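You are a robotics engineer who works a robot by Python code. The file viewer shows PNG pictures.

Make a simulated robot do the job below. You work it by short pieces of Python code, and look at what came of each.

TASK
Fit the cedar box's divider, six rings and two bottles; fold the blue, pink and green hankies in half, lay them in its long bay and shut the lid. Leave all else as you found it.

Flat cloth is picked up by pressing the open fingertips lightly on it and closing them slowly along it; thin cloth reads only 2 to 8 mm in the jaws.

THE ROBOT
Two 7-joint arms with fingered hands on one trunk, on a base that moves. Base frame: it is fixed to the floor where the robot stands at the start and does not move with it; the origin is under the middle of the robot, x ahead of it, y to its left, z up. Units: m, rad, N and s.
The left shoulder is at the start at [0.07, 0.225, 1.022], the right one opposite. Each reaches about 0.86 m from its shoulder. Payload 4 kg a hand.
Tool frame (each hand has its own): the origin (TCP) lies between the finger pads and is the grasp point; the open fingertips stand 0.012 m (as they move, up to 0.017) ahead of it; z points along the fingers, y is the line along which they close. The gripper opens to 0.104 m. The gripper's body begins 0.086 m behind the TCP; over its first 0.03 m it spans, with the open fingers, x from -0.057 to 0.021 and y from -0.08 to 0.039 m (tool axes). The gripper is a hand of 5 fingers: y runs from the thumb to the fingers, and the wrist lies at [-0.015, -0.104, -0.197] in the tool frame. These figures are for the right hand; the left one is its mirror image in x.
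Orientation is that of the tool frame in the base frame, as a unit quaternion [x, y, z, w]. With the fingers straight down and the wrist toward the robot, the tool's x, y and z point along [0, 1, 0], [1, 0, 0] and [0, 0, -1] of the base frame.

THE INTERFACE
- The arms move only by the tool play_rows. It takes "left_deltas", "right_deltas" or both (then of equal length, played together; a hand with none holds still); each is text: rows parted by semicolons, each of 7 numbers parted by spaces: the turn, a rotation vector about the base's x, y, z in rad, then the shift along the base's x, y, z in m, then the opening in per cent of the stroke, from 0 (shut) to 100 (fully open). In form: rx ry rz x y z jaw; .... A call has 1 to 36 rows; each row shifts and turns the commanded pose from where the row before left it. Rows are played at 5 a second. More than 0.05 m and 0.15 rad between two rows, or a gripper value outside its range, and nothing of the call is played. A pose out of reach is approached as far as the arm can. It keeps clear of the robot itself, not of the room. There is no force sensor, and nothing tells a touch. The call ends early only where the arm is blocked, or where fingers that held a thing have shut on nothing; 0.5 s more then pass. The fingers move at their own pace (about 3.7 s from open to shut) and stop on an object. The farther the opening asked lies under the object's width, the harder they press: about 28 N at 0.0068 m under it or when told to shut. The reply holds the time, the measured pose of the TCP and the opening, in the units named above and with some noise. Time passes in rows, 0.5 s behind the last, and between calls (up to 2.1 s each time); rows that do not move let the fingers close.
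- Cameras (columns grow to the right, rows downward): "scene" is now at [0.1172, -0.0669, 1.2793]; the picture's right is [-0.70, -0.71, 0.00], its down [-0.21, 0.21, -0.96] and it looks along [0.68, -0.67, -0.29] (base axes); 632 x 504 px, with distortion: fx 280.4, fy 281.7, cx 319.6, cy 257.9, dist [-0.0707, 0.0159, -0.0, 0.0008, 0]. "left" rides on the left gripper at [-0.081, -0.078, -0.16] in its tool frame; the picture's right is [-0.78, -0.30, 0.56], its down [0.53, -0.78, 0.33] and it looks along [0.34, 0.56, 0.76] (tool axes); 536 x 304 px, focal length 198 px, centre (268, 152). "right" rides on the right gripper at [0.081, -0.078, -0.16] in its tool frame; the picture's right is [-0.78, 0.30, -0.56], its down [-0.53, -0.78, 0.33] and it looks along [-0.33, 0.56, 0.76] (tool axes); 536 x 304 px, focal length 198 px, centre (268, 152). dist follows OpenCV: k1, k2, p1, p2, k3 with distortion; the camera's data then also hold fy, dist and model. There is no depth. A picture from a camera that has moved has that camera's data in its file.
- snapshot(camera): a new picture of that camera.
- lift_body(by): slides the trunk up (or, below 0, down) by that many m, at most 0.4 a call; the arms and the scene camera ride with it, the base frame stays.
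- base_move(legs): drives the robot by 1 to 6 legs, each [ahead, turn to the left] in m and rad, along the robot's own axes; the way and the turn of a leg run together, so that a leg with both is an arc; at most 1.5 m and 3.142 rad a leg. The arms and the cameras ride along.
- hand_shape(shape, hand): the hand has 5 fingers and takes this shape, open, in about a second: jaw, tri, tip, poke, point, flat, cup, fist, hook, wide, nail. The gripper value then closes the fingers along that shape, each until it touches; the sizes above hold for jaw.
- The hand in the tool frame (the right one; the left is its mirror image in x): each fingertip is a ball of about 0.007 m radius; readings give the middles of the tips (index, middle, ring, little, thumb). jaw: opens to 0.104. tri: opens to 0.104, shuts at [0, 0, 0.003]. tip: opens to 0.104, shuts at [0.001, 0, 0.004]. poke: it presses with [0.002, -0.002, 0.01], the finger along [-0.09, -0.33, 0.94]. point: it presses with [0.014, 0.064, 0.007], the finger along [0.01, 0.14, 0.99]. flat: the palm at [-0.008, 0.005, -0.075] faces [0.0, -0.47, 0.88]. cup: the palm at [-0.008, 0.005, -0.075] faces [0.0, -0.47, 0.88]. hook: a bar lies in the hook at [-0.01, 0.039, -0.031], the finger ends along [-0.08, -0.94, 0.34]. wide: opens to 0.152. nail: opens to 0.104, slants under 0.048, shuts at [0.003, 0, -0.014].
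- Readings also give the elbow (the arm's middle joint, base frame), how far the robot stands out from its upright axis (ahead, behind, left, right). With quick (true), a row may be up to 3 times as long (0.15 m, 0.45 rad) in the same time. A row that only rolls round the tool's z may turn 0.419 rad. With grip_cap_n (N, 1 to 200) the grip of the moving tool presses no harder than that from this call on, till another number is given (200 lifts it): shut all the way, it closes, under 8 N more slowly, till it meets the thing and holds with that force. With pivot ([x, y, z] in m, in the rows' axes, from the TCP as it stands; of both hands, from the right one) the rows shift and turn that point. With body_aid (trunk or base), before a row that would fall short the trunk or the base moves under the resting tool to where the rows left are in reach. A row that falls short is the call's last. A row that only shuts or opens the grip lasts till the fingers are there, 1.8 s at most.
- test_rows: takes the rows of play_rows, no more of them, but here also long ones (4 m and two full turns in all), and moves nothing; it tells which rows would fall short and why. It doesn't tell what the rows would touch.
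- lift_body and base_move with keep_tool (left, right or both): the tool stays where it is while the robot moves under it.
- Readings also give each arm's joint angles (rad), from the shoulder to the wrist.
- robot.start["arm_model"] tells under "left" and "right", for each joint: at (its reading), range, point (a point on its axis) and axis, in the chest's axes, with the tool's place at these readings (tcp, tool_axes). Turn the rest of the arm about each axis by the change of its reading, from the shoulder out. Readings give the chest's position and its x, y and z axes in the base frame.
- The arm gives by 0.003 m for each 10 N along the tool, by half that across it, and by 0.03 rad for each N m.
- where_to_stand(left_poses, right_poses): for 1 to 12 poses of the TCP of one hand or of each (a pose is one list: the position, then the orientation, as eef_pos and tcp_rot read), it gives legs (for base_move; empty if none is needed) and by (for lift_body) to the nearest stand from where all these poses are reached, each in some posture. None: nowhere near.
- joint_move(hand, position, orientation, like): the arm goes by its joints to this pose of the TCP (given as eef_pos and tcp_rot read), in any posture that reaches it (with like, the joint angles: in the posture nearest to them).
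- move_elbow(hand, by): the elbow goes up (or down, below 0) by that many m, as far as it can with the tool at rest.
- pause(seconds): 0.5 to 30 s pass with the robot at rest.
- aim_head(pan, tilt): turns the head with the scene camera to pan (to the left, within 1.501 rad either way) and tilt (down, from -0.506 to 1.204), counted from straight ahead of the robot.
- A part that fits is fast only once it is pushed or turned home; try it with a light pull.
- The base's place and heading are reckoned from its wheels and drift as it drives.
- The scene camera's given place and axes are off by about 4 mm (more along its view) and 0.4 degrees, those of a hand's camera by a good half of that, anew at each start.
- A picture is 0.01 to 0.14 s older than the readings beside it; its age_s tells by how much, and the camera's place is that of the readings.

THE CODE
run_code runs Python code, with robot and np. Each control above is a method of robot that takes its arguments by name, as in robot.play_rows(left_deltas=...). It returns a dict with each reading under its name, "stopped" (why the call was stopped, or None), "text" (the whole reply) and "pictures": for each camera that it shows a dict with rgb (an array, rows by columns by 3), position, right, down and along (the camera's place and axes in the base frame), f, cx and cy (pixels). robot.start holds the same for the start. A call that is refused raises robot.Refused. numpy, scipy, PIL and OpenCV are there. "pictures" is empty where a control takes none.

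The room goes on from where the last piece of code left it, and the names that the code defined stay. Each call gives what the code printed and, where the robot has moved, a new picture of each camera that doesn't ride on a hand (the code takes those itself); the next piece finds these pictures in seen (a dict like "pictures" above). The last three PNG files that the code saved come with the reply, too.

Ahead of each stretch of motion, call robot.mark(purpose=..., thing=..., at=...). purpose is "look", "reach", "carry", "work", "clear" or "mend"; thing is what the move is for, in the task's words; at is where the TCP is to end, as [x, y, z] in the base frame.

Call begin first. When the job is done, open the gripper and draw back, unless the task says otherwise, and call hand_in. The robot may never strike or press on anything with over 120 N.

Request:
begin()

```text
The code runs in /workdir/runs/start0.
time_s: 0.0
left_eef_pos: [0.5764, -0.0009, 1.2657]
left_tcp_rot: [0.707, 0.707, 0.0, 0.0]
left_width: 0.1036
left_shape: jaw
left_fingertips: [[-0.0058, 0.0576, 0.0025], [0.0107, 0.0589, 0.0038], [0.0272, 0.0601, 0.0002], [0.0424, 0.0577, -0.0195], [0.0002, -0.059, 0.0021]]
left_joint angles: [2.419, -0.12, -1.642, 0.456, 1.745, -1.71, 0.579]
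left_elbow: [0.286, 0.166, 1.2649]
right_eef_pos: [0.3344, -0.5113, 1.339]
right_tcp_rot: [0.707, 0.707, 0.0, 0.0]
right_width: 0.1036
right_shape: jaw
right_fingertips: [[0.0063, 0.0583, 0.0031], [-0.0113, 0.0596, 0.0044], [-0.0276, 0.0593, -0.0001], [-0.0431, 0.0563, -0.0184], [-0.0004, -0.0593, 0.0017]]
right_joint angles: [0.009, 2.419, 0.602, 0.681, 2.166, -1.929, -0.267]
right_elbow: [0.084, -0.435, 1.278]
trunk travel left (down, up): [-0.517, 0.423]
robot x, y, heading: [-0.0012, -0.0025, 0.001]
stands out: [0.65, 0.27, 0.31, 0.57]
chest position: [0.0002, -0.0002, 1.0223]
chest axes: [[1.0, 0.0, -0.0001], [0.0, 1.0, 0.0002], [0.0001, -0.0002, 1.0]]
head pan, tilt: [-0.782, 0.298]
at 0 s; pictures: scene
```

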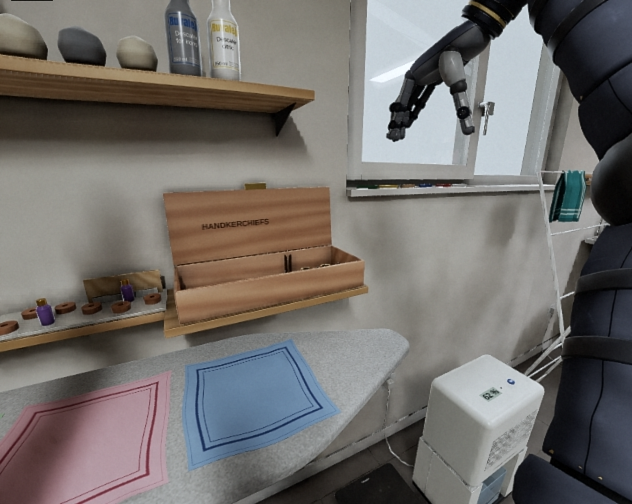

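```python
import numpy as np, cv2, json
from PIL import Image
s=robot.start
for k,v in s.items():
    if k=='pictures':
        for c,p in v.items():
            print(c,{kk:(vv if kk!='rgb' else vv.shape) for kk,vv in p.items()})
    else: print(k,':',v)
def save(rgb,name,scale=2,crop=None):
    im=rgb
    if crop is not None:
        x0,y0,x1,y1=crop; im=im[y0:y1,x0:x1]
    im=cv2.resize(im,None,fx=scale,fy=scale,interpolation=cv2.INTER_CUBIC)
    Image.fromarray(im).save(name)
save(s['pictures']['scene']['rgb'],'a.png',2)
print([m for m in dir(robot) if not m.startswith('_')])
```

```text
stopped : None
text : time_s: 0.0
left_eef_pos: [0.5764, -0.0009, 1.2657]
left_tcp_rot: [0.707, 0.707, 0.0, 0.0]
left_width: 0.1036
left_shape: jaw
left_fingertips: [[-0.0058, 0.0576, 0.0025], [0.0107, 0.0589, 0.0038], [0.0272, 0.0601, 0.0002], [0.0424, 0.0577, -0.0195], [0.0002, -0.059, 0.0021]]
left_joint angles: [2.419, -0.12, -1.642, 0.456, 1.745, -1.71, 0.579]
left_elbow: [0.286, 0.166, 1.2649]
right_eef_pos: [0.3344, -0.5113, 1.339]
right_tcp_rot: [0.707, 0.707, 0.0, 0.0]
right_width: 0.1036
right_shape: jaw
right_fingertips: [[0.0063, 0.0583, 0.0031], [-0.0113, 0.0596, 0.0044], [-0.0276, 0.0593, -0.0001], [-0.0431, 0.0563, -0.0184], [-0.0004, -0.0593, 0.0017]]
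right_joint angles: [0.009, 2.419, 0.602, 0.681, 2.166, -1.929, -0.267]
right_elbow: [0.084, -0.435, 1.278]
trunk travel left (down, up): [-0.517, 0.423]
robot x, y, heading: [-0.0012, -0.0025, 0.001]
stands out: [0.65, 0.27, 0.31, 0.57]
chest position: [0.0002, -0.0002, 1.0223]
chest axes: [[1.0, 0.0, -0.0001], [0.0, 1.0, 0.0002], [0.0001, -0.0002, 1.0]]
head pan, tilt: [-0.782, 0.298]
time_s : 0.0
left_eef_pos : [0.5764, -0.0009, 1.2657]
left_tcp_rot : [0.707, 0.707, 0.0, 0.0]
left_width : 0.1036
left_shape : jaw
left_fingertips : [[-0.0058, 0.0576, 0.0025], [0.0107, 0.0589, 0.0038], [0.0272, 0.0601, 0.0002], [0.0424, 0.0577, -0.0195], [0.0002, -0.059, 0.0021]]
left_joint angles : [2.419, -0.12, -1.642, 0.456, 1.745, -1.71, 0.579]
left_elbow : [0.286, 0.166, 1.2649]
right_eef_pos : [0.3344, -0.5113, 1.339]
right_tcp_rot : [0.707, 0.707, 0.0, 0.0]
right_width : 0.1036
right_shape : jaw
right_fingertips : [[0.0063, 0.0583, 0.0031], [-0.0113, 0.0596, 0.0044], [-0.0276, 0.0593, -0.0001], [-0.0431, 0.0563, -0.0184], [-0.0004, -0.0593, 0.0017]]
right_joint angles : [0.009, 2.419, 0.602, 0.681, 2.166, -1.929, -0.267]
right_elbow : [0.084, -0.435, 1.278]
trunk travel left (down, up) : [-0.517, 0.423]
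robot x, y, heading : [-0.0012, -0.0025, 0.001]
stands out : [0.65, 0.27, 0.31, 0.57]
chest position : [0.0002, -0.0002, 1.0223]
chest axes : [[1.0, 0.0, -0.0001], [0.0, 1.0, 0.0002], [0.0001, -0.0002, 1.0]]
head pan, tilt : [-0.782, 0.298]
scene {'position': array([ 0.1172, -0.0669,  1.2793]), 'right': array([-0.7048, -0.7095,  0.    ]), 'down': array([-0.2092,  0.2079, -0.9555]), 'along': array([ 0.6779, -0.6734, -0.2949]), 'f': 280.4, 'cx': 319.6, 'cy': 257.9, 'fy': 281.7, 'dist': array([-0.0707,  0.0159, -0.    ,  0.0008,  0.    ]), 'model': 'radial', 'age_s': 0.045, 'rgb': (504, 632, 3)}
right {'position': array([ 0.2566, -0.431 ,  1.4992]), 'right': array([ 0.2948, -0.7754,  0.5585]), 'down': array([-0.7771, -0.5347, -0.332 ]), 'along': array([ 0.5561, -0.3362, -0.7601]), 'f': 197.8, 'cx': 268.0, 'cy': 152.0, 'age_s': 0.029, 'rgb': (304, 536, 3)}
left {'position': array([ 0.4985, -0.0827,  1.4244]), 'right': array([-0.2961, -0.7764, -0.5565]), 'down': array([-0.7765,  0.535 , -0.3331]), 'along': array([ 0.5563,  0.3335, -0.7612]), 'f': 197.8, 'cx': 268.0, 'cy': 152.0, 'age_s': 0.037, 'rgb': (304, 536, 3)}
arm_model : {'left': {'at': [2.41903, -0.11973, -1.64235, 0.45536, 1.74498, -1.70955, 0.58032], 'range': [[-1.15192, 2.96706], [-0.40143, 2.56563], [-2.56563, 2.56563], [0.03491, 2.51327], [-2.86234, 2.86234], [-2.00713, 2.00713], [-3.00197, 3.00197]], 'point': [[0.0699, 0.1552, 0.0], [0.0699, 0.2252, 0.0], [0.1348, 0.2134, 0.0738], [0.286, 0.166, 0.2431], [0.3496, 0.1289, 0.3125], [0.4716, 0.0145, 0.4408], [0.5047, 0.0145, 0.3969]], 'axis': [[0.0, -1.0, 0.0002], [-0.7502, 0.0001, 0.6613], [-0.6565, 0.1194, -0.7448], [0.7539, 0.0709, -0.6532], [-0.5786, 0.5427, -0.6089], [-0.4372, -0.8366, -0.3302], [-0.6019, -0.0006, 0.7986]], 'slides': [False, False, False, False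, False, False, False], 'tcp': [0.576, -0.0004, 0.2436], 'tool_axes': [[-0.0007, 1.0, 0.0002], [1.0, 0.0007, 0.0], [0.0, 0.0002, -1.0]]}, 'right': {'at': [0.00942, 2.41938, 0.60231, 0.6812, 2.16665, -1.92807, -0.26634], 'range': [[-1.15192, 2.96706], [-0.40143, 2.56563], [-2.56563, 2.56563], [0.03491, 2.51327], [-2.86234, 2.86234], [-2.00713, 2.00713], [-3.00197, 3.00197]], 'point': [[0.0699, -0.1548, 0.0001], [0.0699, -0.2248, 0.0001], [0.0691, -0.2902, 0.0744], [0.0839, -0.4344, 0.2554], [0.1217, -0.4737, 0.3406], [0.2295, -0.5255, 0.5143], [0.2626, -0.5256, 0.4703]], 'axis': [[0.0, -1.0, 0.0002], [-1.0, 0.0, -0.0096], [-0.0072, -0.6609, 0.7504], [-0.5717, 0.6184, 0.5392], [0.511, -0.2458, 0.8237], [-0.2104, -0.9649, -0.1574], [0.6021, -0.0011, -0.7984]], 'slides': [False, False, False, False, False, False, False], 'tcp': [0.334, -0.5108, 0.317], 'tool_axes': [[0.0003, 1.0, -0.0011], [1.0, -0.0003, 0.0004], [0.0004, -0.0011, -1.0]]}}
['Refused', 'start']
at 0 s; pictures: a.png
```

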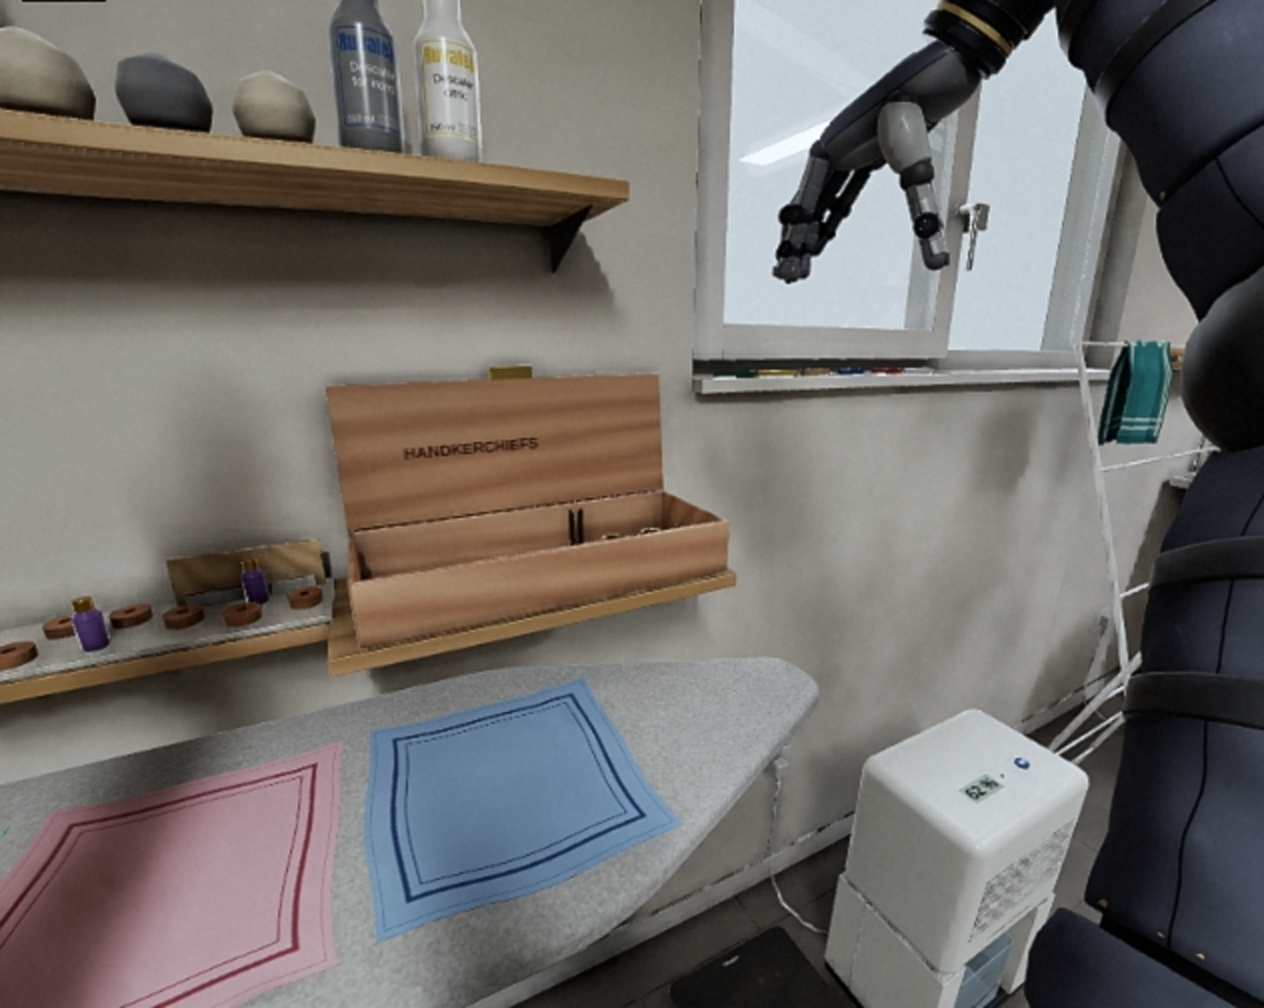

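```python
save(s['pictures']['left']['rgb'],'l.png',2.5)
save(s['pictures']['right']['rgb'],'r.png',2.5)
save(s['pictures']['scene']['rgb'],'a.png',4,(0,170,380,360))
```

```text
at 0 s; pictures: l.png, r.png, a.png
```

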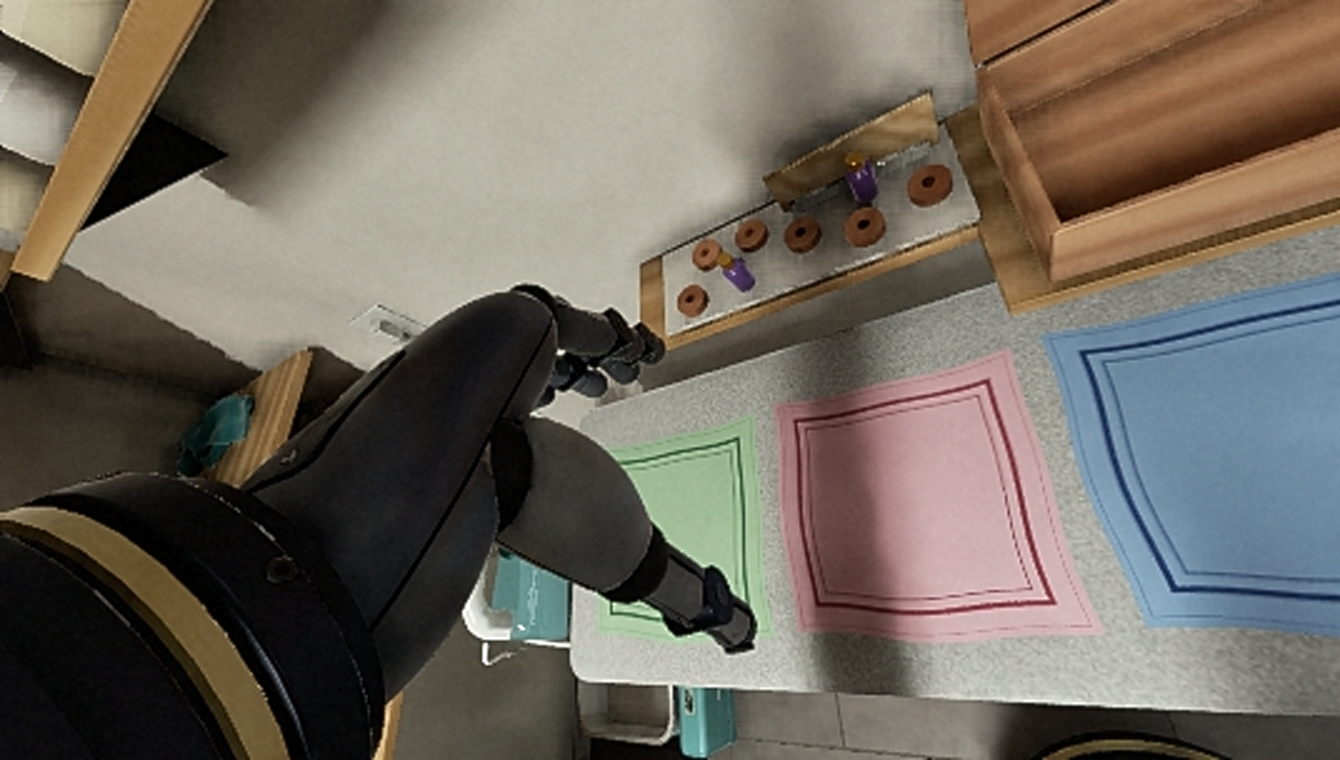

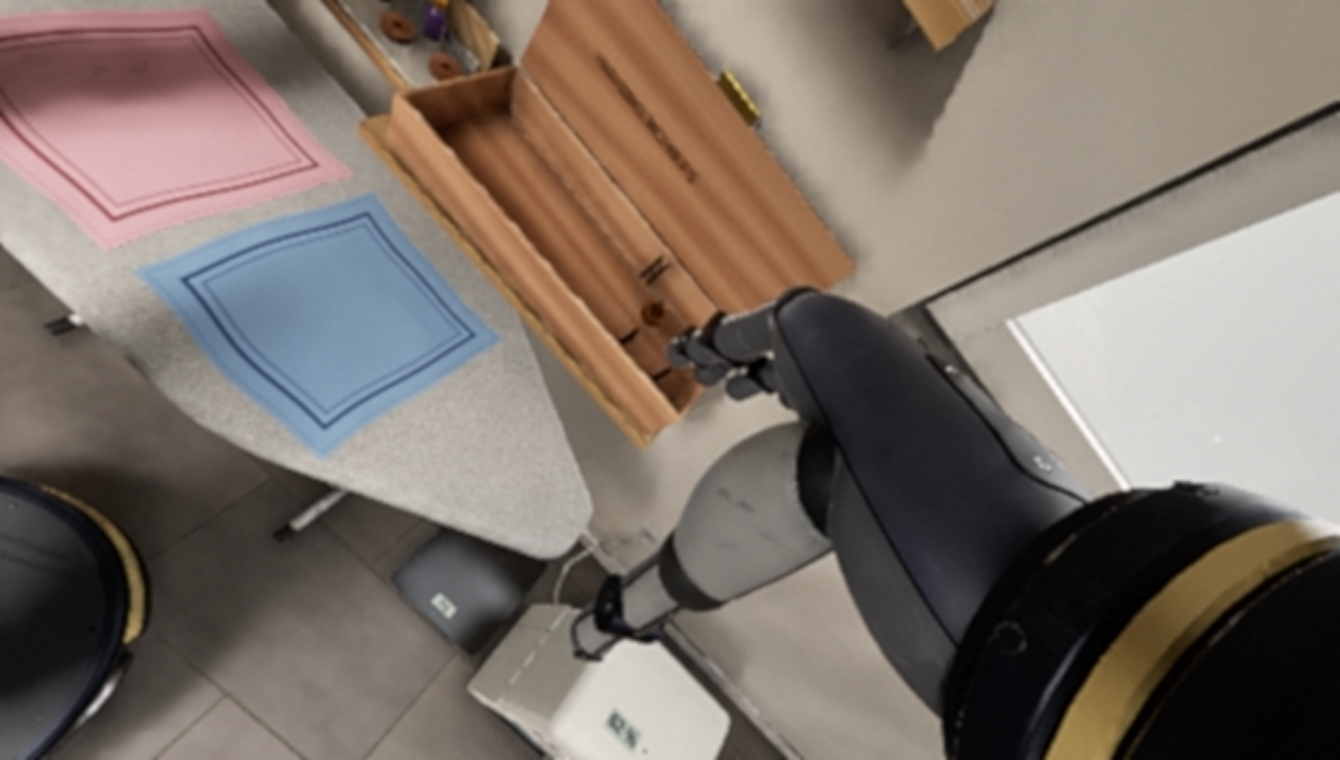

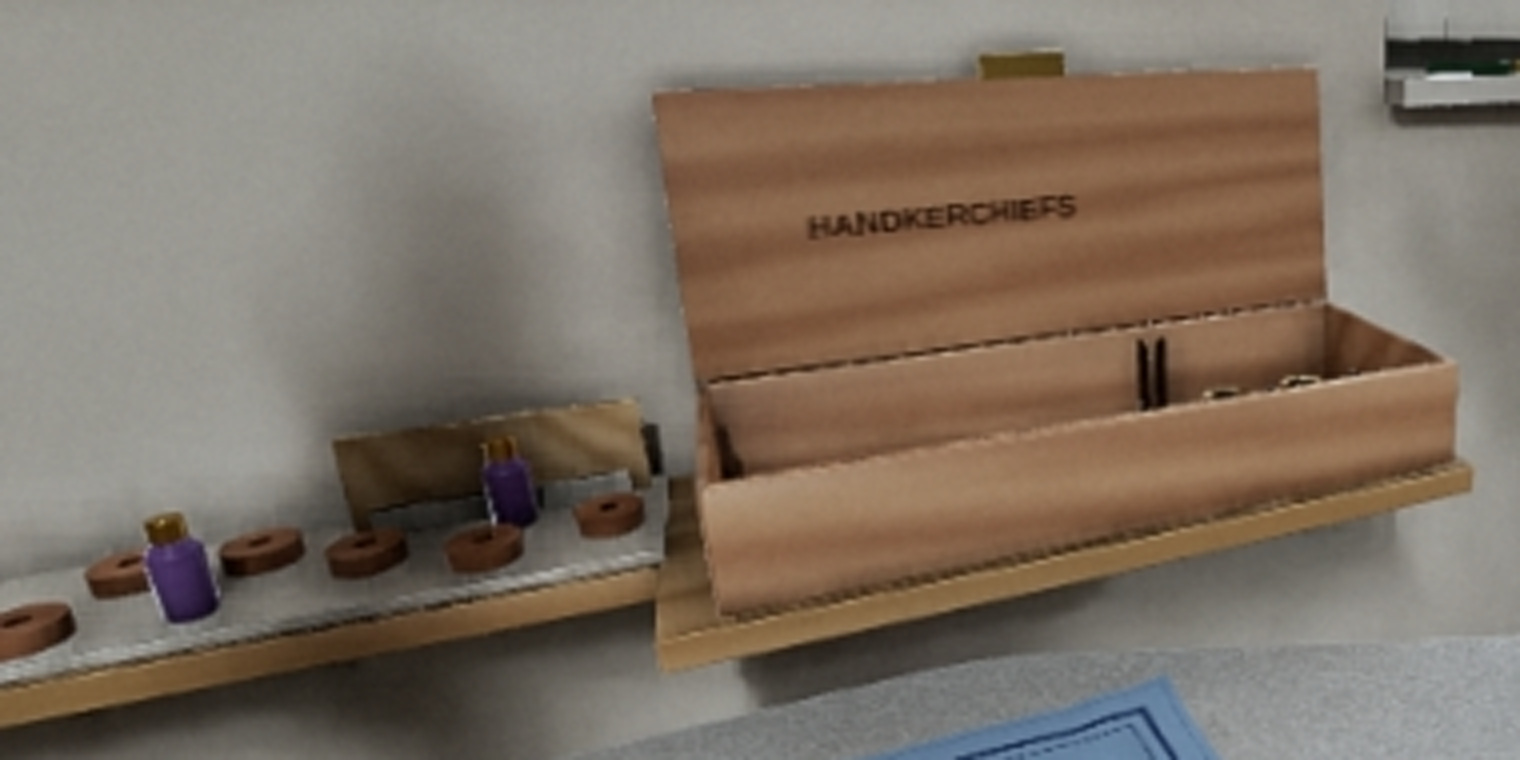

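```python
from scipy.spatial.transform import Rotation as Rot
np.set_printoptions(precision=4,suppress=True,linewidth=160)
def K_of(c):
    return np.array([[c['f'],0,c['cx']],[0,c.get('fy',c['f']),c['cy']],[0,0,1.]])
def Rc(c):
    M=np.array([c['right'],c['down'],c['along']],float)
    U,_,Vt=np.linalg.svd(M); return U@Vt
def ray(c,u,v):
    d=c.get('dist',None)
    if d is not None:
        p=cv2.undistortPointsIter(np.array([[[u,v]]],float),K_of(c),np.array(d,float),None,None,(3,50,1e-9))[0,0]
    else: p=[(u-c['cx'])/c['f'],(v-c['cy'])/c['f']]
    r=Rc(c).T@np.array([p[0],p[1],1.]); return np.array(c['position'],float),r/np.linalg.norm(r)
def proj(c,P):
    P=np.atleast_2d(np.array(P,float))
    q=(P-np.array(c['position']))@Rc(c).T
    x=q[:,0]/q[:,2];y=q[:,1]/q[:,2]
    d=c.get('dist',None)
    if d is not None:
        r2=x*x+y*y;k=1+d[0]*r2+d[1]*r2*r2+d[4]*r2**3
        x,y=x*k+2*d[2]*x*y+d[3]*(r2+2*x*x),y*k+d[2]*(r2+2*y*y)+2*d[3]*x*y
    return np.stack([c['f']*x+c['cx'],c.get('fy',c['f'])*y+c['cy']],1)
def onz(c,u,v,z):
    o,r=ray(c,u,v); return o+r*(z-o[2])/r[2]
def tri(obs):
    A=np.zeros((3,3));b=np.zeros(3)
    rs=[ray(*o) for o in obs]
    for o,r in rs:
        M=np.eye(3)-np.outer(r,r);A+=M;b+=M@o
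    P=np.linalg.solve(A,b)
    return P,[round(float(np.linalg.norm(np.cross(P-o,r))),4) for o,r in rs]
S0=s['pictures']['scene'];L0=s['pictures']['left'];R0=s['pictures']['right']
def l(u,v):return (L0,u/2.5,v/2.5)
def r_(u,v):return (R0,u/2.5,v/2.5)
def sc(u,v):return (S0,u/2,v/2)
print('blue far left',tri([l(1043,335),r_(375,195),sc(371,731)]))
print('blue near left',tri([l(1148,625),r_(137,272),sc(378,940)]))
print('blue far right',tri([r_(500,340),sc(584,679)]))
print('blue near right',tri([r_(324,457),sc(680,824)]))
print('pink far right',tri([l(1008,349),r_(352,175),sc(344,743)]))
print('pink near right',tri([l(1102,633),r_(108,250),sc(337,964)]))
print('box front left top',tri([l(1057,230),r_(398,96),sc(353,582)]))
print('box back left top',tri([l(980,67),r_(517,66),sc(352,532)]))
print('box front right top',tri([r_(682,417),sc(728,520)]))
print('lid right top',tri([r_(856,270),sc(659,375)]))
print('shelf front left',tri([l(1010,308),r_(361,123),sc(329,660)]))
print('ring6',tri([l(930,182),sc(304,594)]))
print('ring1',tri([l(692,298),sc(12,651)]))
print('bottle1 cap',tri([l(725,258),sc(83,602)]))
print('bottle2 cap',tri([l(854,158),sc(250,562)]))
print('div top R',tri([l(932,92),sc(319,540)]))
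print('div top L',tri([l(764,179),sc(167,560)]))
```

```text
blue far left (array([ 0.6912, -0.2205,  0.8725]), [0.0063, 0.0009, 0.0056])
blue near left (array([ 0.4543, -0.1336,  0.8702]), [0.0067, 0.003, 0.0049])
blue far right (array([ 0.6044, -0.4497,  0.8742]), [0.0018, 0.0018])
blue near right (array([ 0.3732, -0.3682,  0.8685]), [0.0037, 0.0037])
pink far right (array([ 0.6947, -0.1895,  0.8729]), [0.0067, 0.0033, 0.0049])
pink near right (array([ 0.4589, -0.1045,  0.869 ]), [0.006, 0.0041, 0.0047])
box front left top (array([ 0.6886, -0.2272,  1.0503]), [0.0042, 0.0013, 0.0039])
box back left top (array([ 0.8522, -0.2806,  1.0524]), [0.005, 0.0016, 0.004])
box front right top (array([ 0.5479, -0.6615,  1.0506]), [0.0023, 0.0023])
lid right top (array([ 0.7282, -0.7169,  1.2317]), [0.0001, 0.0001])
shelf front left (array([ 0.6904, -0.1923,  0.9745]), [0.0046, 0.0007, 0.0047])
ring6 (array([ 0.8284, -0.2101,  0.9969]), [0.0065, 0.0065])
ring1 (array([0.8981, 0.0505, 0.9908]), [0.0082, 0.0082])
bottle1 cap (array([ 0.8779, -0.0138,  1.0318]), [0.0078, 0.0078])
bottle2 cap (array([ 0.8747, -0.1684,  1.0362]), [0.0069, 0.0069])
div top R (array([ 0.8713, -0.2469,  1.0459]), [0.0063, 0.0063])
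div top L (array([ 0.9206, -0.092 ,  1.0457]), [0.0071, 0.0071])
at 0 s; pictures: none, as the robot has not moved
```

```python
robot.mark(purpose="look",thing="tray with divider, rings and bottles; hankies",at=[0.5764,-0.0009,1.2657])
o=robot.aim_head(pan=0.0,tilt=0.5)
print(o['text'])
S1=o['pictures']['scene']
save(S1['rgb'],'a.png',2)
print({k:v for k,v in S1.items() if k!='rgb'})
```

```text
time_s: 1.5
left_eef_pos: [0.5764, -0.0009, 1.2657]
left_tcp_rot: [0.707, 0.707, 0.0, 0.0]
left_width: 0.1036
left_shape: jaw
left_fingertips: [[-0.0058, 0.0576, 0.0025], [0.0107, 0.0589, 0.0038], [0.0272, 0.0601, 0.0002], [0.0424, 0.0577, -0.0195], [0.0002, -0.059, 0.0021]]
left_joint angles: [2.419, -0.12, -1.642, 0.456, 1.745, -1.71, 0.579]
left_elbow: [0.286, 0.166, 1.2649]
right_eef_pos: [0.3344, -0.5113, 1.339]
right_tcp_rot: [0.707, 0.707, 0.0, 0.0]
right_width: 0.1036
right_shape: jaw
right_fingertips: [[0.0063, 0.0583, 0.0031], [-0.0113, 0.0596, 0.0044], [-0.0276, 0.0593, -0.0001], [-0.0431, 0.0563, -0.0184], [-0.0004, -0.0593, 0.0017]]
right_joint angles: [0.009, 2.419, 0.602, 0.681, 2.166, -1.929, -0.267]
right_elbow: [0.084, -0.435, 1.278]
trunk travel left (down, up): [-0.517, 0.423]
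robot x, y, heading: [-0.0012, -0.0025, 0.001]
stands out: [0.65, 0.27, 0.31, 0.57]
chest position: [0.0001, -0.0002, 1.0223]
chest axes: [[1.0, 0.0, -0.0001], [0.0, 1.0, 0.0002], [0.0001, -0.0002, 1.0]]
head pan, tilt: [0.0, 0.497]
Traceback (most recent call last):
  File "code4", line 5, in <module>
    S1=o['pictures']['scene']
       ~~~~~~~~~~~~~^^^^^^^^^
KeyError: 'scene'
at 2 s; pictures: scene
```

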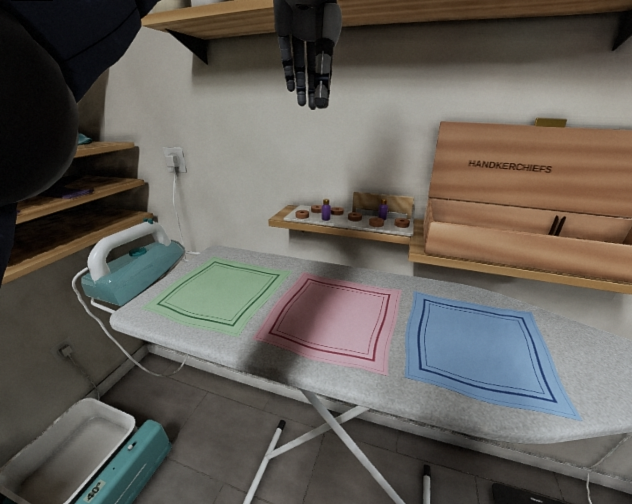

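```python
print(o['pictures'].keys(), seen.keys())
S1=seen['scene']
print({k:v for k,v in S1.items() if k!='rgb'})
save(S1['rgb'],'a.png',2)
save(S1['rgb'],'b.png',8,(255,170,445,260))
o=robot.snapshot(camera='left'); print(o.keys()); print(o['pictures'].keys())
```

```text
dict_keys([]) dict_keys(['scene'])
{'position': array([ 0.1422, -0.0003,  1.2607]), 'right': array([ 0.0001, -1.    , -0.0002]), 'down': array([-0.4774,  0.0002, -0.8787]), 'along': array([ 0.8787,  0.0001, -0.4774]), 'f': 280.4, 'cx': 319.6, 'cy': 257.9, 'fy': 281.7, 'dist': array([-0.0707,  0.0159, -0.    ,  0.0008,  0.    ]), 'model': 'radial', 'age_s': 0.027}
dict_keys(['stopped', 'text', 'taken', 'pictures'])
dict_keys(['left'])
at 2 s; pictures: a.png, b.png
```

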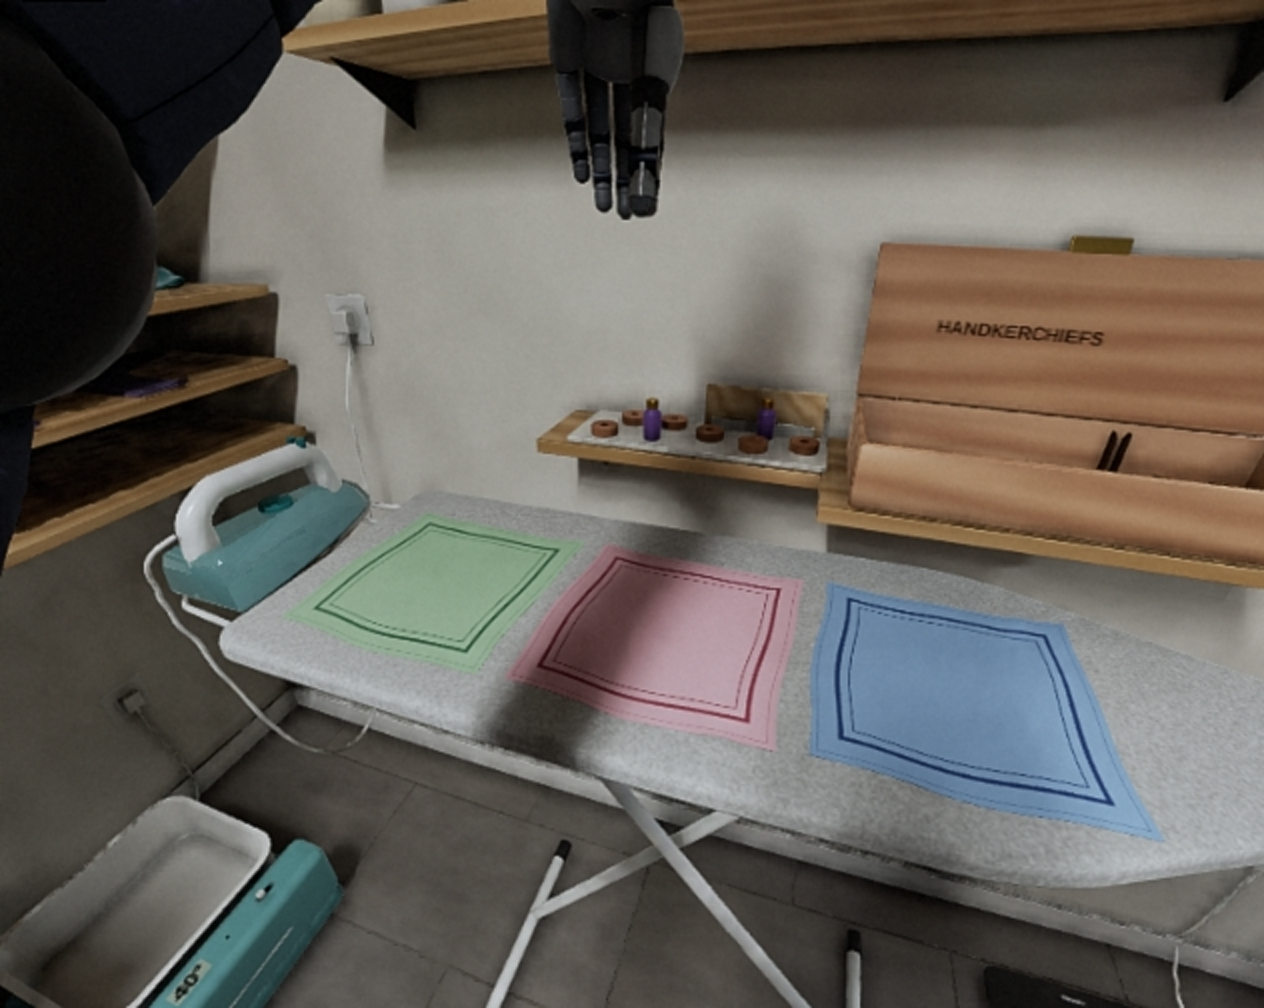

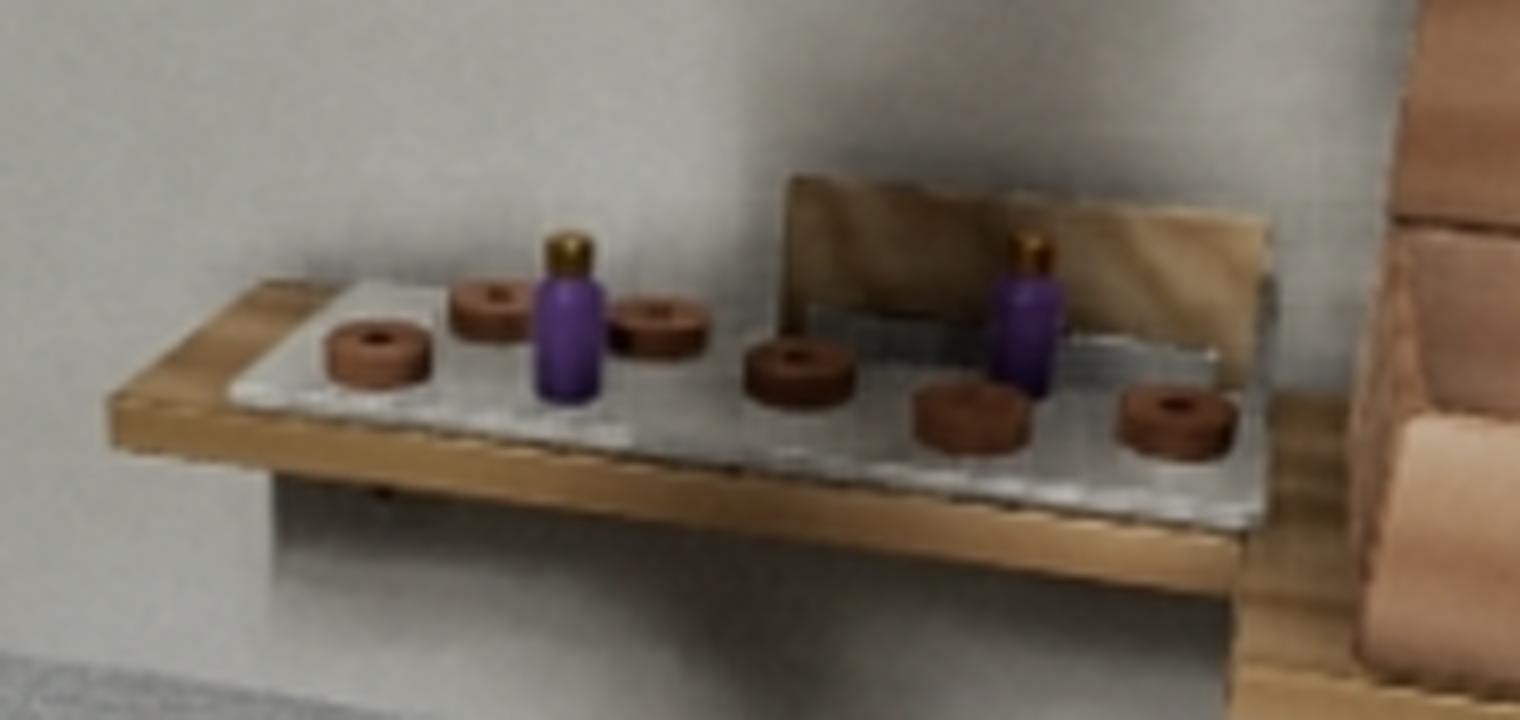

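```python
TH=np.radians(-18.0)
def Wm(th): return Rot.from_euler('z',th).as_matrix()
W=Wm(TH)
def w(P): return np.array(P)@W   # base->wall
def b(P): return np.array(P)@W.T
def s1(u,v):return (S1,u/2,v/2)
def T(name,obs):
    P,e=tri(obs);print(name,P,w(P),e);return P
T('blue FL',[l(1043,335),r_(375,195),sc(371,731),s1(828,584)])
T('blue NL',[l(1148,625),r_(137,272),sc(378,940),s1(811,754)])
T('blue FR',[r_(500,340),sc(584,679),s1(1063,622)])
T('blue NR',[r_(324,457),sc(680,824),s1(1163,840)])
T('pink FR',[l(1008,349),r_(352,175),sc(344,743),s1(803,579)])
T('pink NR',[l(1102,633),r_(108,250),sc(337,964),s1(775,750)])
T('pink FL',[l(776,405),s1(607,544)])
T('pink NL',[l(798,631),s1(509,678)])
T('green FR',[l(754,417),s1(580,541)])
T('green NR',[l(774,637),s1(481,672)])
T('green NL',[l(598,633),s1(289,616)])
T('upper shelf R front top',[sc(628,183),r_(940,50)])
T('upper shelf L front',[l(15,270),s1(283,42)])
T('upper shelf L bracket bottom',[l(228,155),s1(415,129)])
T('upper shelf R bracket bottom',[sc(553,273),s1(1224,102)])
T('lid TL',[sc(328,386),s1(882,243)])
T('tray shelf FL',[l(668,340),s1(538,440)])
T('tray shelf BL',[l(640,264),s1(577,410)])
for nm,uv in dict(boardNL=(222,635),boardFL=(425,491),boardN=(600,765),boardN2=(1050,872),boardF=(900,562)).items():
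    P=onz(S1,uv[0]/2,uv[1]/2,0.87);print(nm,P,w(P))
for nm,uv in dict(footL_far=(565,845),footL_near=(495,1005),footR_far=(853,935),bin=(340,890),bin2=(270,1005)).items():
    P=onz(S1,uv[0]/2,uv[1]/2,0.015);print(nm,P,w(P))
for nm,uv in dict(f1=(50,328),f2=(280,537),scale=(392,580),scale2=(470,655)).items():
    P=onz(R0,uv[0]/2.5,uv[1]/2.5,0.015);print(nm,P,w(P))
```

```text
blue FL [ 0.6899 -0.2218  0.8729] [0.7246 0.0022 0.8729] [0.0051, 0.0017, 0.0071, 0.0047]
blue NL [ 0.4524 -0.1359  0.8716] [0.4722 0.0105 0.8716] [0.005, 0.0048, 0.0071, 0.0073]
blue FR [ 0.5976 -0.4493  0.8829] [ 0.7072 -0.2426  0.8829] [0.0033, 0.0055, 0.0055]
blue NR [ 0.3675 -0.3692  0.8768] [ 0.4636 -0.2376  0.8768] [0.0075, 0.0051, 0.0083]
pink FR [ 0.6923 -0.1911  0.8759] [0.7175 0.0322 0.8759] [0.0052, 0.0037, 0.0072, 0.0049]
pink NR [ 0.4571 -0.107   0.8707] [0.4678 0.0395 0.8707] [0.0042, 0.0058, 0.0067, 0.0071]
pink FL [0.7785 0.0398 0.8717] [0.7281 0.2784 0.8717] [0.0029, 0.0029]
pink NL [0.5431 0.1275 0.8639] [0.4771 0.289  0.8639] [0.0006, 0.0006]
green FR [0.7788 0.0734 0.8753] [0.7181 0.3104 0.8753] [0.0052, 0.0052]
green NR [0.5464 0.1546 0.8679] [0.4719 0.3159 0.8679] [0.0001, 0.0001]
green NL [0.6317 0.3955 0.8642] [0.4785 0.5713 0.8642] [0.003, 0.003]
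upper shelf R front top [ 0.5995 -0.5367  1.441 ] [ 0.736  -0.3252  1.441 ] [0.0085, 0.0085]
upper shelf L front [0.9446 0.415  1.4484] [0.7701 0.6866 1.4484] [0.0046, 0.0046]
upper shelf L bracket bottom [1.0948 0.321  1.3732] [0.9421 0.6436 1.3732] [0.0076, 0.0076]
upper shelf R bracket bottom [ 0.7066 -0.5051  1.3606] [ 0.8281 -0.2621  1.3606] [0.0012, 0.0012]
lid TL [ 0.7768 -0.253   1.2385] [ 0.8169 -0.0006  1.2385] [0.0005, 0.0005]
tray shelf FL [0.8881 0.1225 0.9703] [0.8068 0.391  0.9703] [0.0216, 0.0216]
tray shelf BL [1.0228 0.0976 0.9758] [0.9426 0.4089 0.9758] [0.0038, 0.0038]
boardNL [0.5925 0.4516 0.87  ] [0.424  0.6126 0.87  ]
boardFL [0.9446 0.3442 0.87  ] [0.792  0.6193 0.87  ]
boardN [0.4401 0.0317 0.87  ] [0.4088 0.1661 0.87  ]
boardN2 [ 0.3472 -0.2842  0.87  ] [ 0.418 -0.163  0.87 ]
boardF [ 0.7375 -0.3349  0.87  ] [ 0.8049 -0.0906  0.87  ]
footL_far [0.8778 0.1687 0.015 ] [0.7827 0.4317 0.015 ]
footL_near [0.5713 0.2642 0.015 ] [0.4617 0.4278 0.015 ]
footR_far [ 0.6861 -0.4271  0.015 ] [ 0.7845 -0.1942  0.015 ]
bin [0.7661 0.6408 0.015 ] [0.5306 0.8462 0.015 ]
bin2 [0.5592 0.6802 0.015 ] [0.3216 0.8197 0.015 ]
f1 [0.5358 0.2897 0.015 ] [0.4201 0.4411 0.015 ]
f2 [ 0.3439 -0.311   0.015 ] [ 0.4232 -0.1895  0.015 ]
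scale [ 0.35   -0.5741  0.015 ] [ 0.5103 -0.4379  0.015 ]
scale2 [ 0.2625 -0.8366  0.015 ] [ 0.5082 -0.7145  0.015 ]
at 2 s; pictures: none, as the robot has not moved
```

```python
from scipy.optimize import least_squares
AM=s['arm_model']
def fk(hand,q,full=False):
    m=AM[hand];R=np.eye(3);t=np.zeros(3);pts=[];axs=[]
    for i in range(7):
        p=np.array(m['point'][i]);a=np.array(m['axis'][i]);a=a/np.linalg.norm(a)
        pts.append(R@p+t);axs.append(R@a)
        Ri=Rot.from_rotvec(a*(q[i]-m['at'][i])).as_matrix()
        t=R@(p-Ri@p)+t;R=R@Ri
    P=R@np.array(m['tcp'])+t;Rt=R@np.array(m['tool_axes']).T
    return (P,Rt,np.array(pts),np.array(axs)) if full else (P,Rt)
def ik(hand,P,Rt,q0,iters=60,margin=0.04):
    lo,hi=np.array(AM[hand]['range']).T;lo=lo+margin;hi=hi-margin
    q=np.clip(np.array(q0,float),lo,hi)
    for it in range(iters):
        p,R,pts,ax=fk(hand,q,True)
        e=np.r_[P-p,0.25*Rot.from_matrix(Rt@R.T).as_rotvec()]
        if np.linalg.norm(e)<2e-4:break
        J=np.r_[np.cross(ax,p-pts).T,0.25*ax.T]
        act=np.ones(7)
        for k in range(3):
            Ja=J*act
            dq=Ja.T@np.linalg.solve(Ja@Ja.T+4e-4*np.eye(6),e)
            blk=((q<=lo+1e-6)&(dq<0))|((q>=hi-1e-6)&(dq>0))
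            if not blk.any():break
            act[blk]=0
        m=np.abs(dq).max()
        if m>0.3:dq*=0.3/m
        q=np.clip(q+dq,lo,hi)
    return q,np.linalg.norm(e)
RD=np.array([[0,1,0],[1,0,0],[0,0,-1.]]).T  # columns tool axes
def ori(yaw=0,pitch=0,roll=0):
    # wall frame. yaw about z (deg), pitch>0: fingers lean away from wrist (forward), roll about the closing direction
    return (Rot.from_euler('z',yaw,degrees=True)*Rot.from_euler('y',-pitch,degrees=True)*Rot.from_euler('x',roll,degrees=True)).as_matrix()@RD
def tochest(stand,Pw,Rw):
    u,v,h,z=stand
    Rz=Wm(np.radians(h))
    return Rz.T@(np.array(Pw)-np.array([u,v,z])),Rz.T@Rw
qL0=np.array(s['left_joint angles']);qR0=np.array(s['right_joint angles'])
for nm,uv in dict(r1=(379,340),r2=(498,294),r3=(657,313),r4=(799,356),r5=(972,400),r6=(1177,404)).items():
    P=onz(S1,255+uv[0]/8-0.44,170+uv[1]/8-0.44,0.992);print(nm,w(P))
for nm,uv in dict(b1=(568,392),b2=(1024,390)).items():
    P=onz(S1,255+uv[0]/8-0.44,170+uv[1]/8-0.44,0.98);print(nm,w(P))
poses={'r1':([0.84,0.32,0.99],0),'r2':([0.9,0.29,0.99],0),'div':([0.905,0.12,1.04],0),'slot':([0.81,-0.31,1.08],-90),'slot+':([0.81,-0.31,1.08],90),'peg':([0.77,-0.41,1.02],0),'sock':([0.86,-0.41,1.03],0),'sock-':([0.86,-0.41,1.03],-60)}
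for stand in [(0.12,-0.2,0,1.2),(0.12,-0.2,-15,1.2),(0.12,-0.2,-25,1.2),(0.12,-0.25,-25,1.2),(0.12,-0.2,-35,1.2),(0.12,-0.2,-25,1.3)]:
    out=[]
    for nm,(P,yaw) in poses.items():
        Pc,Rcx=tochest(stand,P,ori(yaw))
        best=min((ik('left',Pc,Rcx,q0) for q0 in [qL0,[1.2,0.2,-0.5,1.0,0.5,-1,0],[1.2,0.5,-1.5,1.0,1.5,-1,0]]),key=lambda x:x[1])
        out.append(f"{nm}:{best[1]:.3f}")
    print(stand,out)
```

```text
r1 [0.8513 0.3298 0.992 ]
r2 [0.9139 0.3057 0.992 ]
r3 [0.911  0.2425 0.992 ]
r4 [0.8814 0.1828 0.992 ]
r5 [0.8572 0.1185 0.992 ]
r6 [0.8757 0.0522 0.992 ]
b1 [0.8525 0.2591 0.98  ]
b2 [0.9054 0.1056 0.98  ]
(0.12, -0.2, 0, 1.2) ['r1:0.000', 'r2:0.053', 'div:0.000', 'slot:0.032', 'slot+:0.093', 'peg:0.018', 'sock:0.061', 'sock-:0.059']
(0.12, -0.2, -15, 1.2) ['r1:0.000', 'r2:0.000', 'div:0.000', 'slot:0.000', 'slot+:0.039', 'peg:0.000', 'sock:0.003', 'sock-:0.010']
(0.12, -0.2, -25, 1.2) ['r1:0.000', 'r2:0.000', 'div:0.000', 'slot:0.000', 'slot+:0.008', 'peg:0.000', 'sock:0.000', 'sock-:0.000']
(0.12, -0.25, -25, 1.2) ['r1:0.000', 'r2:0.001', 'div:0.000', 'slot:0.000', 'slot+:0.000', 'peg:0.000', 'sock:0.000', 'sock-:0.000']
(0.12, -0.2, -35, 1.2) ['r1:0.000', 'r2:0.000', 'div:0.000', 'slot:0.000', 'slot+:0.000', 'peg:0.000', 'sock:0.000', 'sock-:0.000']
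(0.12, -0.2, -25, 1.3) ['r1:0.000', 'r2:0.000', 'div:0.000', 'slot:0.000', 'slot+:0.004', 'peg:0.000', 'sock:0.000', 'sock-:0.000']
at 2 s; pictures: none, as the robot has not moved
```

```python
for z in (0.1,0.15,0.2,0.25,0.3):
    pts=[onz(R0,u/2.5,v/2.5,z) for u,v in [(45,485),(100,515),(135,560),(148,600),(140,640),(100,712),(50,757)]]
    print(z,[round(float(np.hypot(p[0],p[1])),3) for p in pts],[round(float(np.degrees(np.arctan2(p[1],p[0])))) for p in pts])
def snap(cam,n=1):
    ps=[robot.snapshot(camera=cam)['pictures'][cam] for i in range(n)]
    c=dict(ps[-1])
    c['rgb']=np.clip(np.mean([p['rgb'].astype(float) for p in ps],0)+.5,0,255).astype(np.uint8)
    for k in ('position','right','down','along'): c[k]=np.mean([p[k] for p in ps],0)
    return c
import time
t=time.time();R0b=snap('right',6);print(time.time()-t)
save(R0b['rgb'],'a.png',10,(215,85,320,185))
```

```text
0.1 [0.278, 0.264, 0.256, 0.26, 0.257, 0.26, 0.256] [11, -10, -33, -51, -66, -91, -107]
0.15 [0.275, 0.267, 0.263, 0.268, 0.266, 0.266, 0.259] [7, -13, -35, -52, -66, -89, -104]
0.2 [0.273, 0.27, 0.27, 0.277, 0.275, 0.273, 0.263] [4, -16, -37, -52, -66, -87, -101]
0.25 [0.272, 0.274, 0.278, 0.285, 0.283, 0.279, 0.267] [0, -18, -38, -53, -65, -85, -98]
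0.3 [0.272, 0.279, 0.285, 0.294, 0.292, 0.286, 0.273] [-4, -21, -40, -53, -65, -84, -96]
2.5774264335632324
at 2 s; pictures: a.png
```

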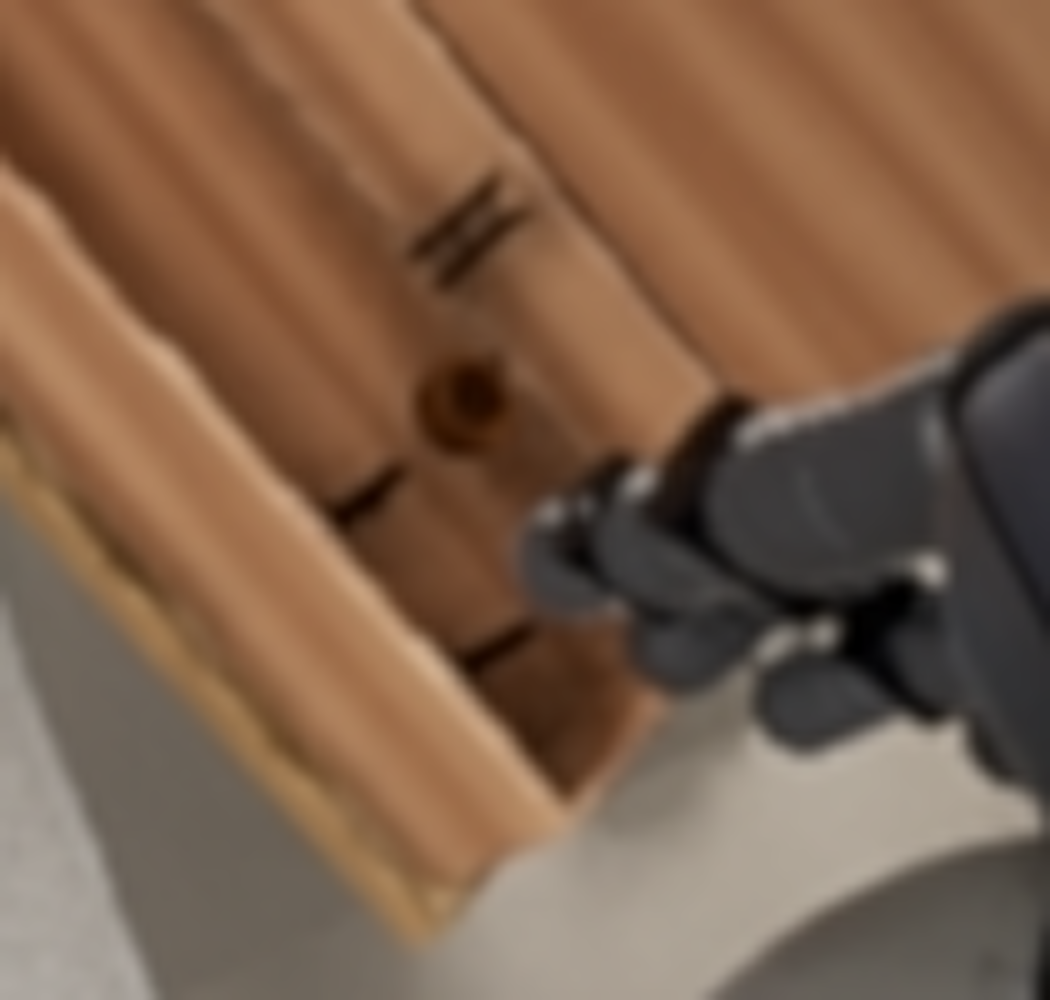

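```python
S1=snap('scene',4);L0b=snap('left',6)
robot.mark(purpose="look",thing="floor and ironing board's feet",at=[0.5764,-0.0009,1.2657])
o=robot.aim_head(pan=-0.3,tilt=1.15)
S2=snap('scene',2)
print({k:v for k,v in S2.items() if k!='rgb'})
save(S2['rgb'],'a.png',2)
```

```text
{'position': array([ 0.1076, -0.0181,  1.2092]), 'right': array([-0.2958, -0.9553, -0.0002]), 'down': array([-0.8718,  0.27  , -0.4087]), 'along': array([ 0.3905, -0.1208, -0.9127]), 'f': 280.4, 'cx': 319.6, 'cy': 257.9, 'fy': 281.7, 'dist': array([-0.0707,  0.0159, -0.    ,  0.0008,  0.    ]), 'model': 'radial', 'age_s': 0.019}
at 3 s; pictures: scene, a.png
```

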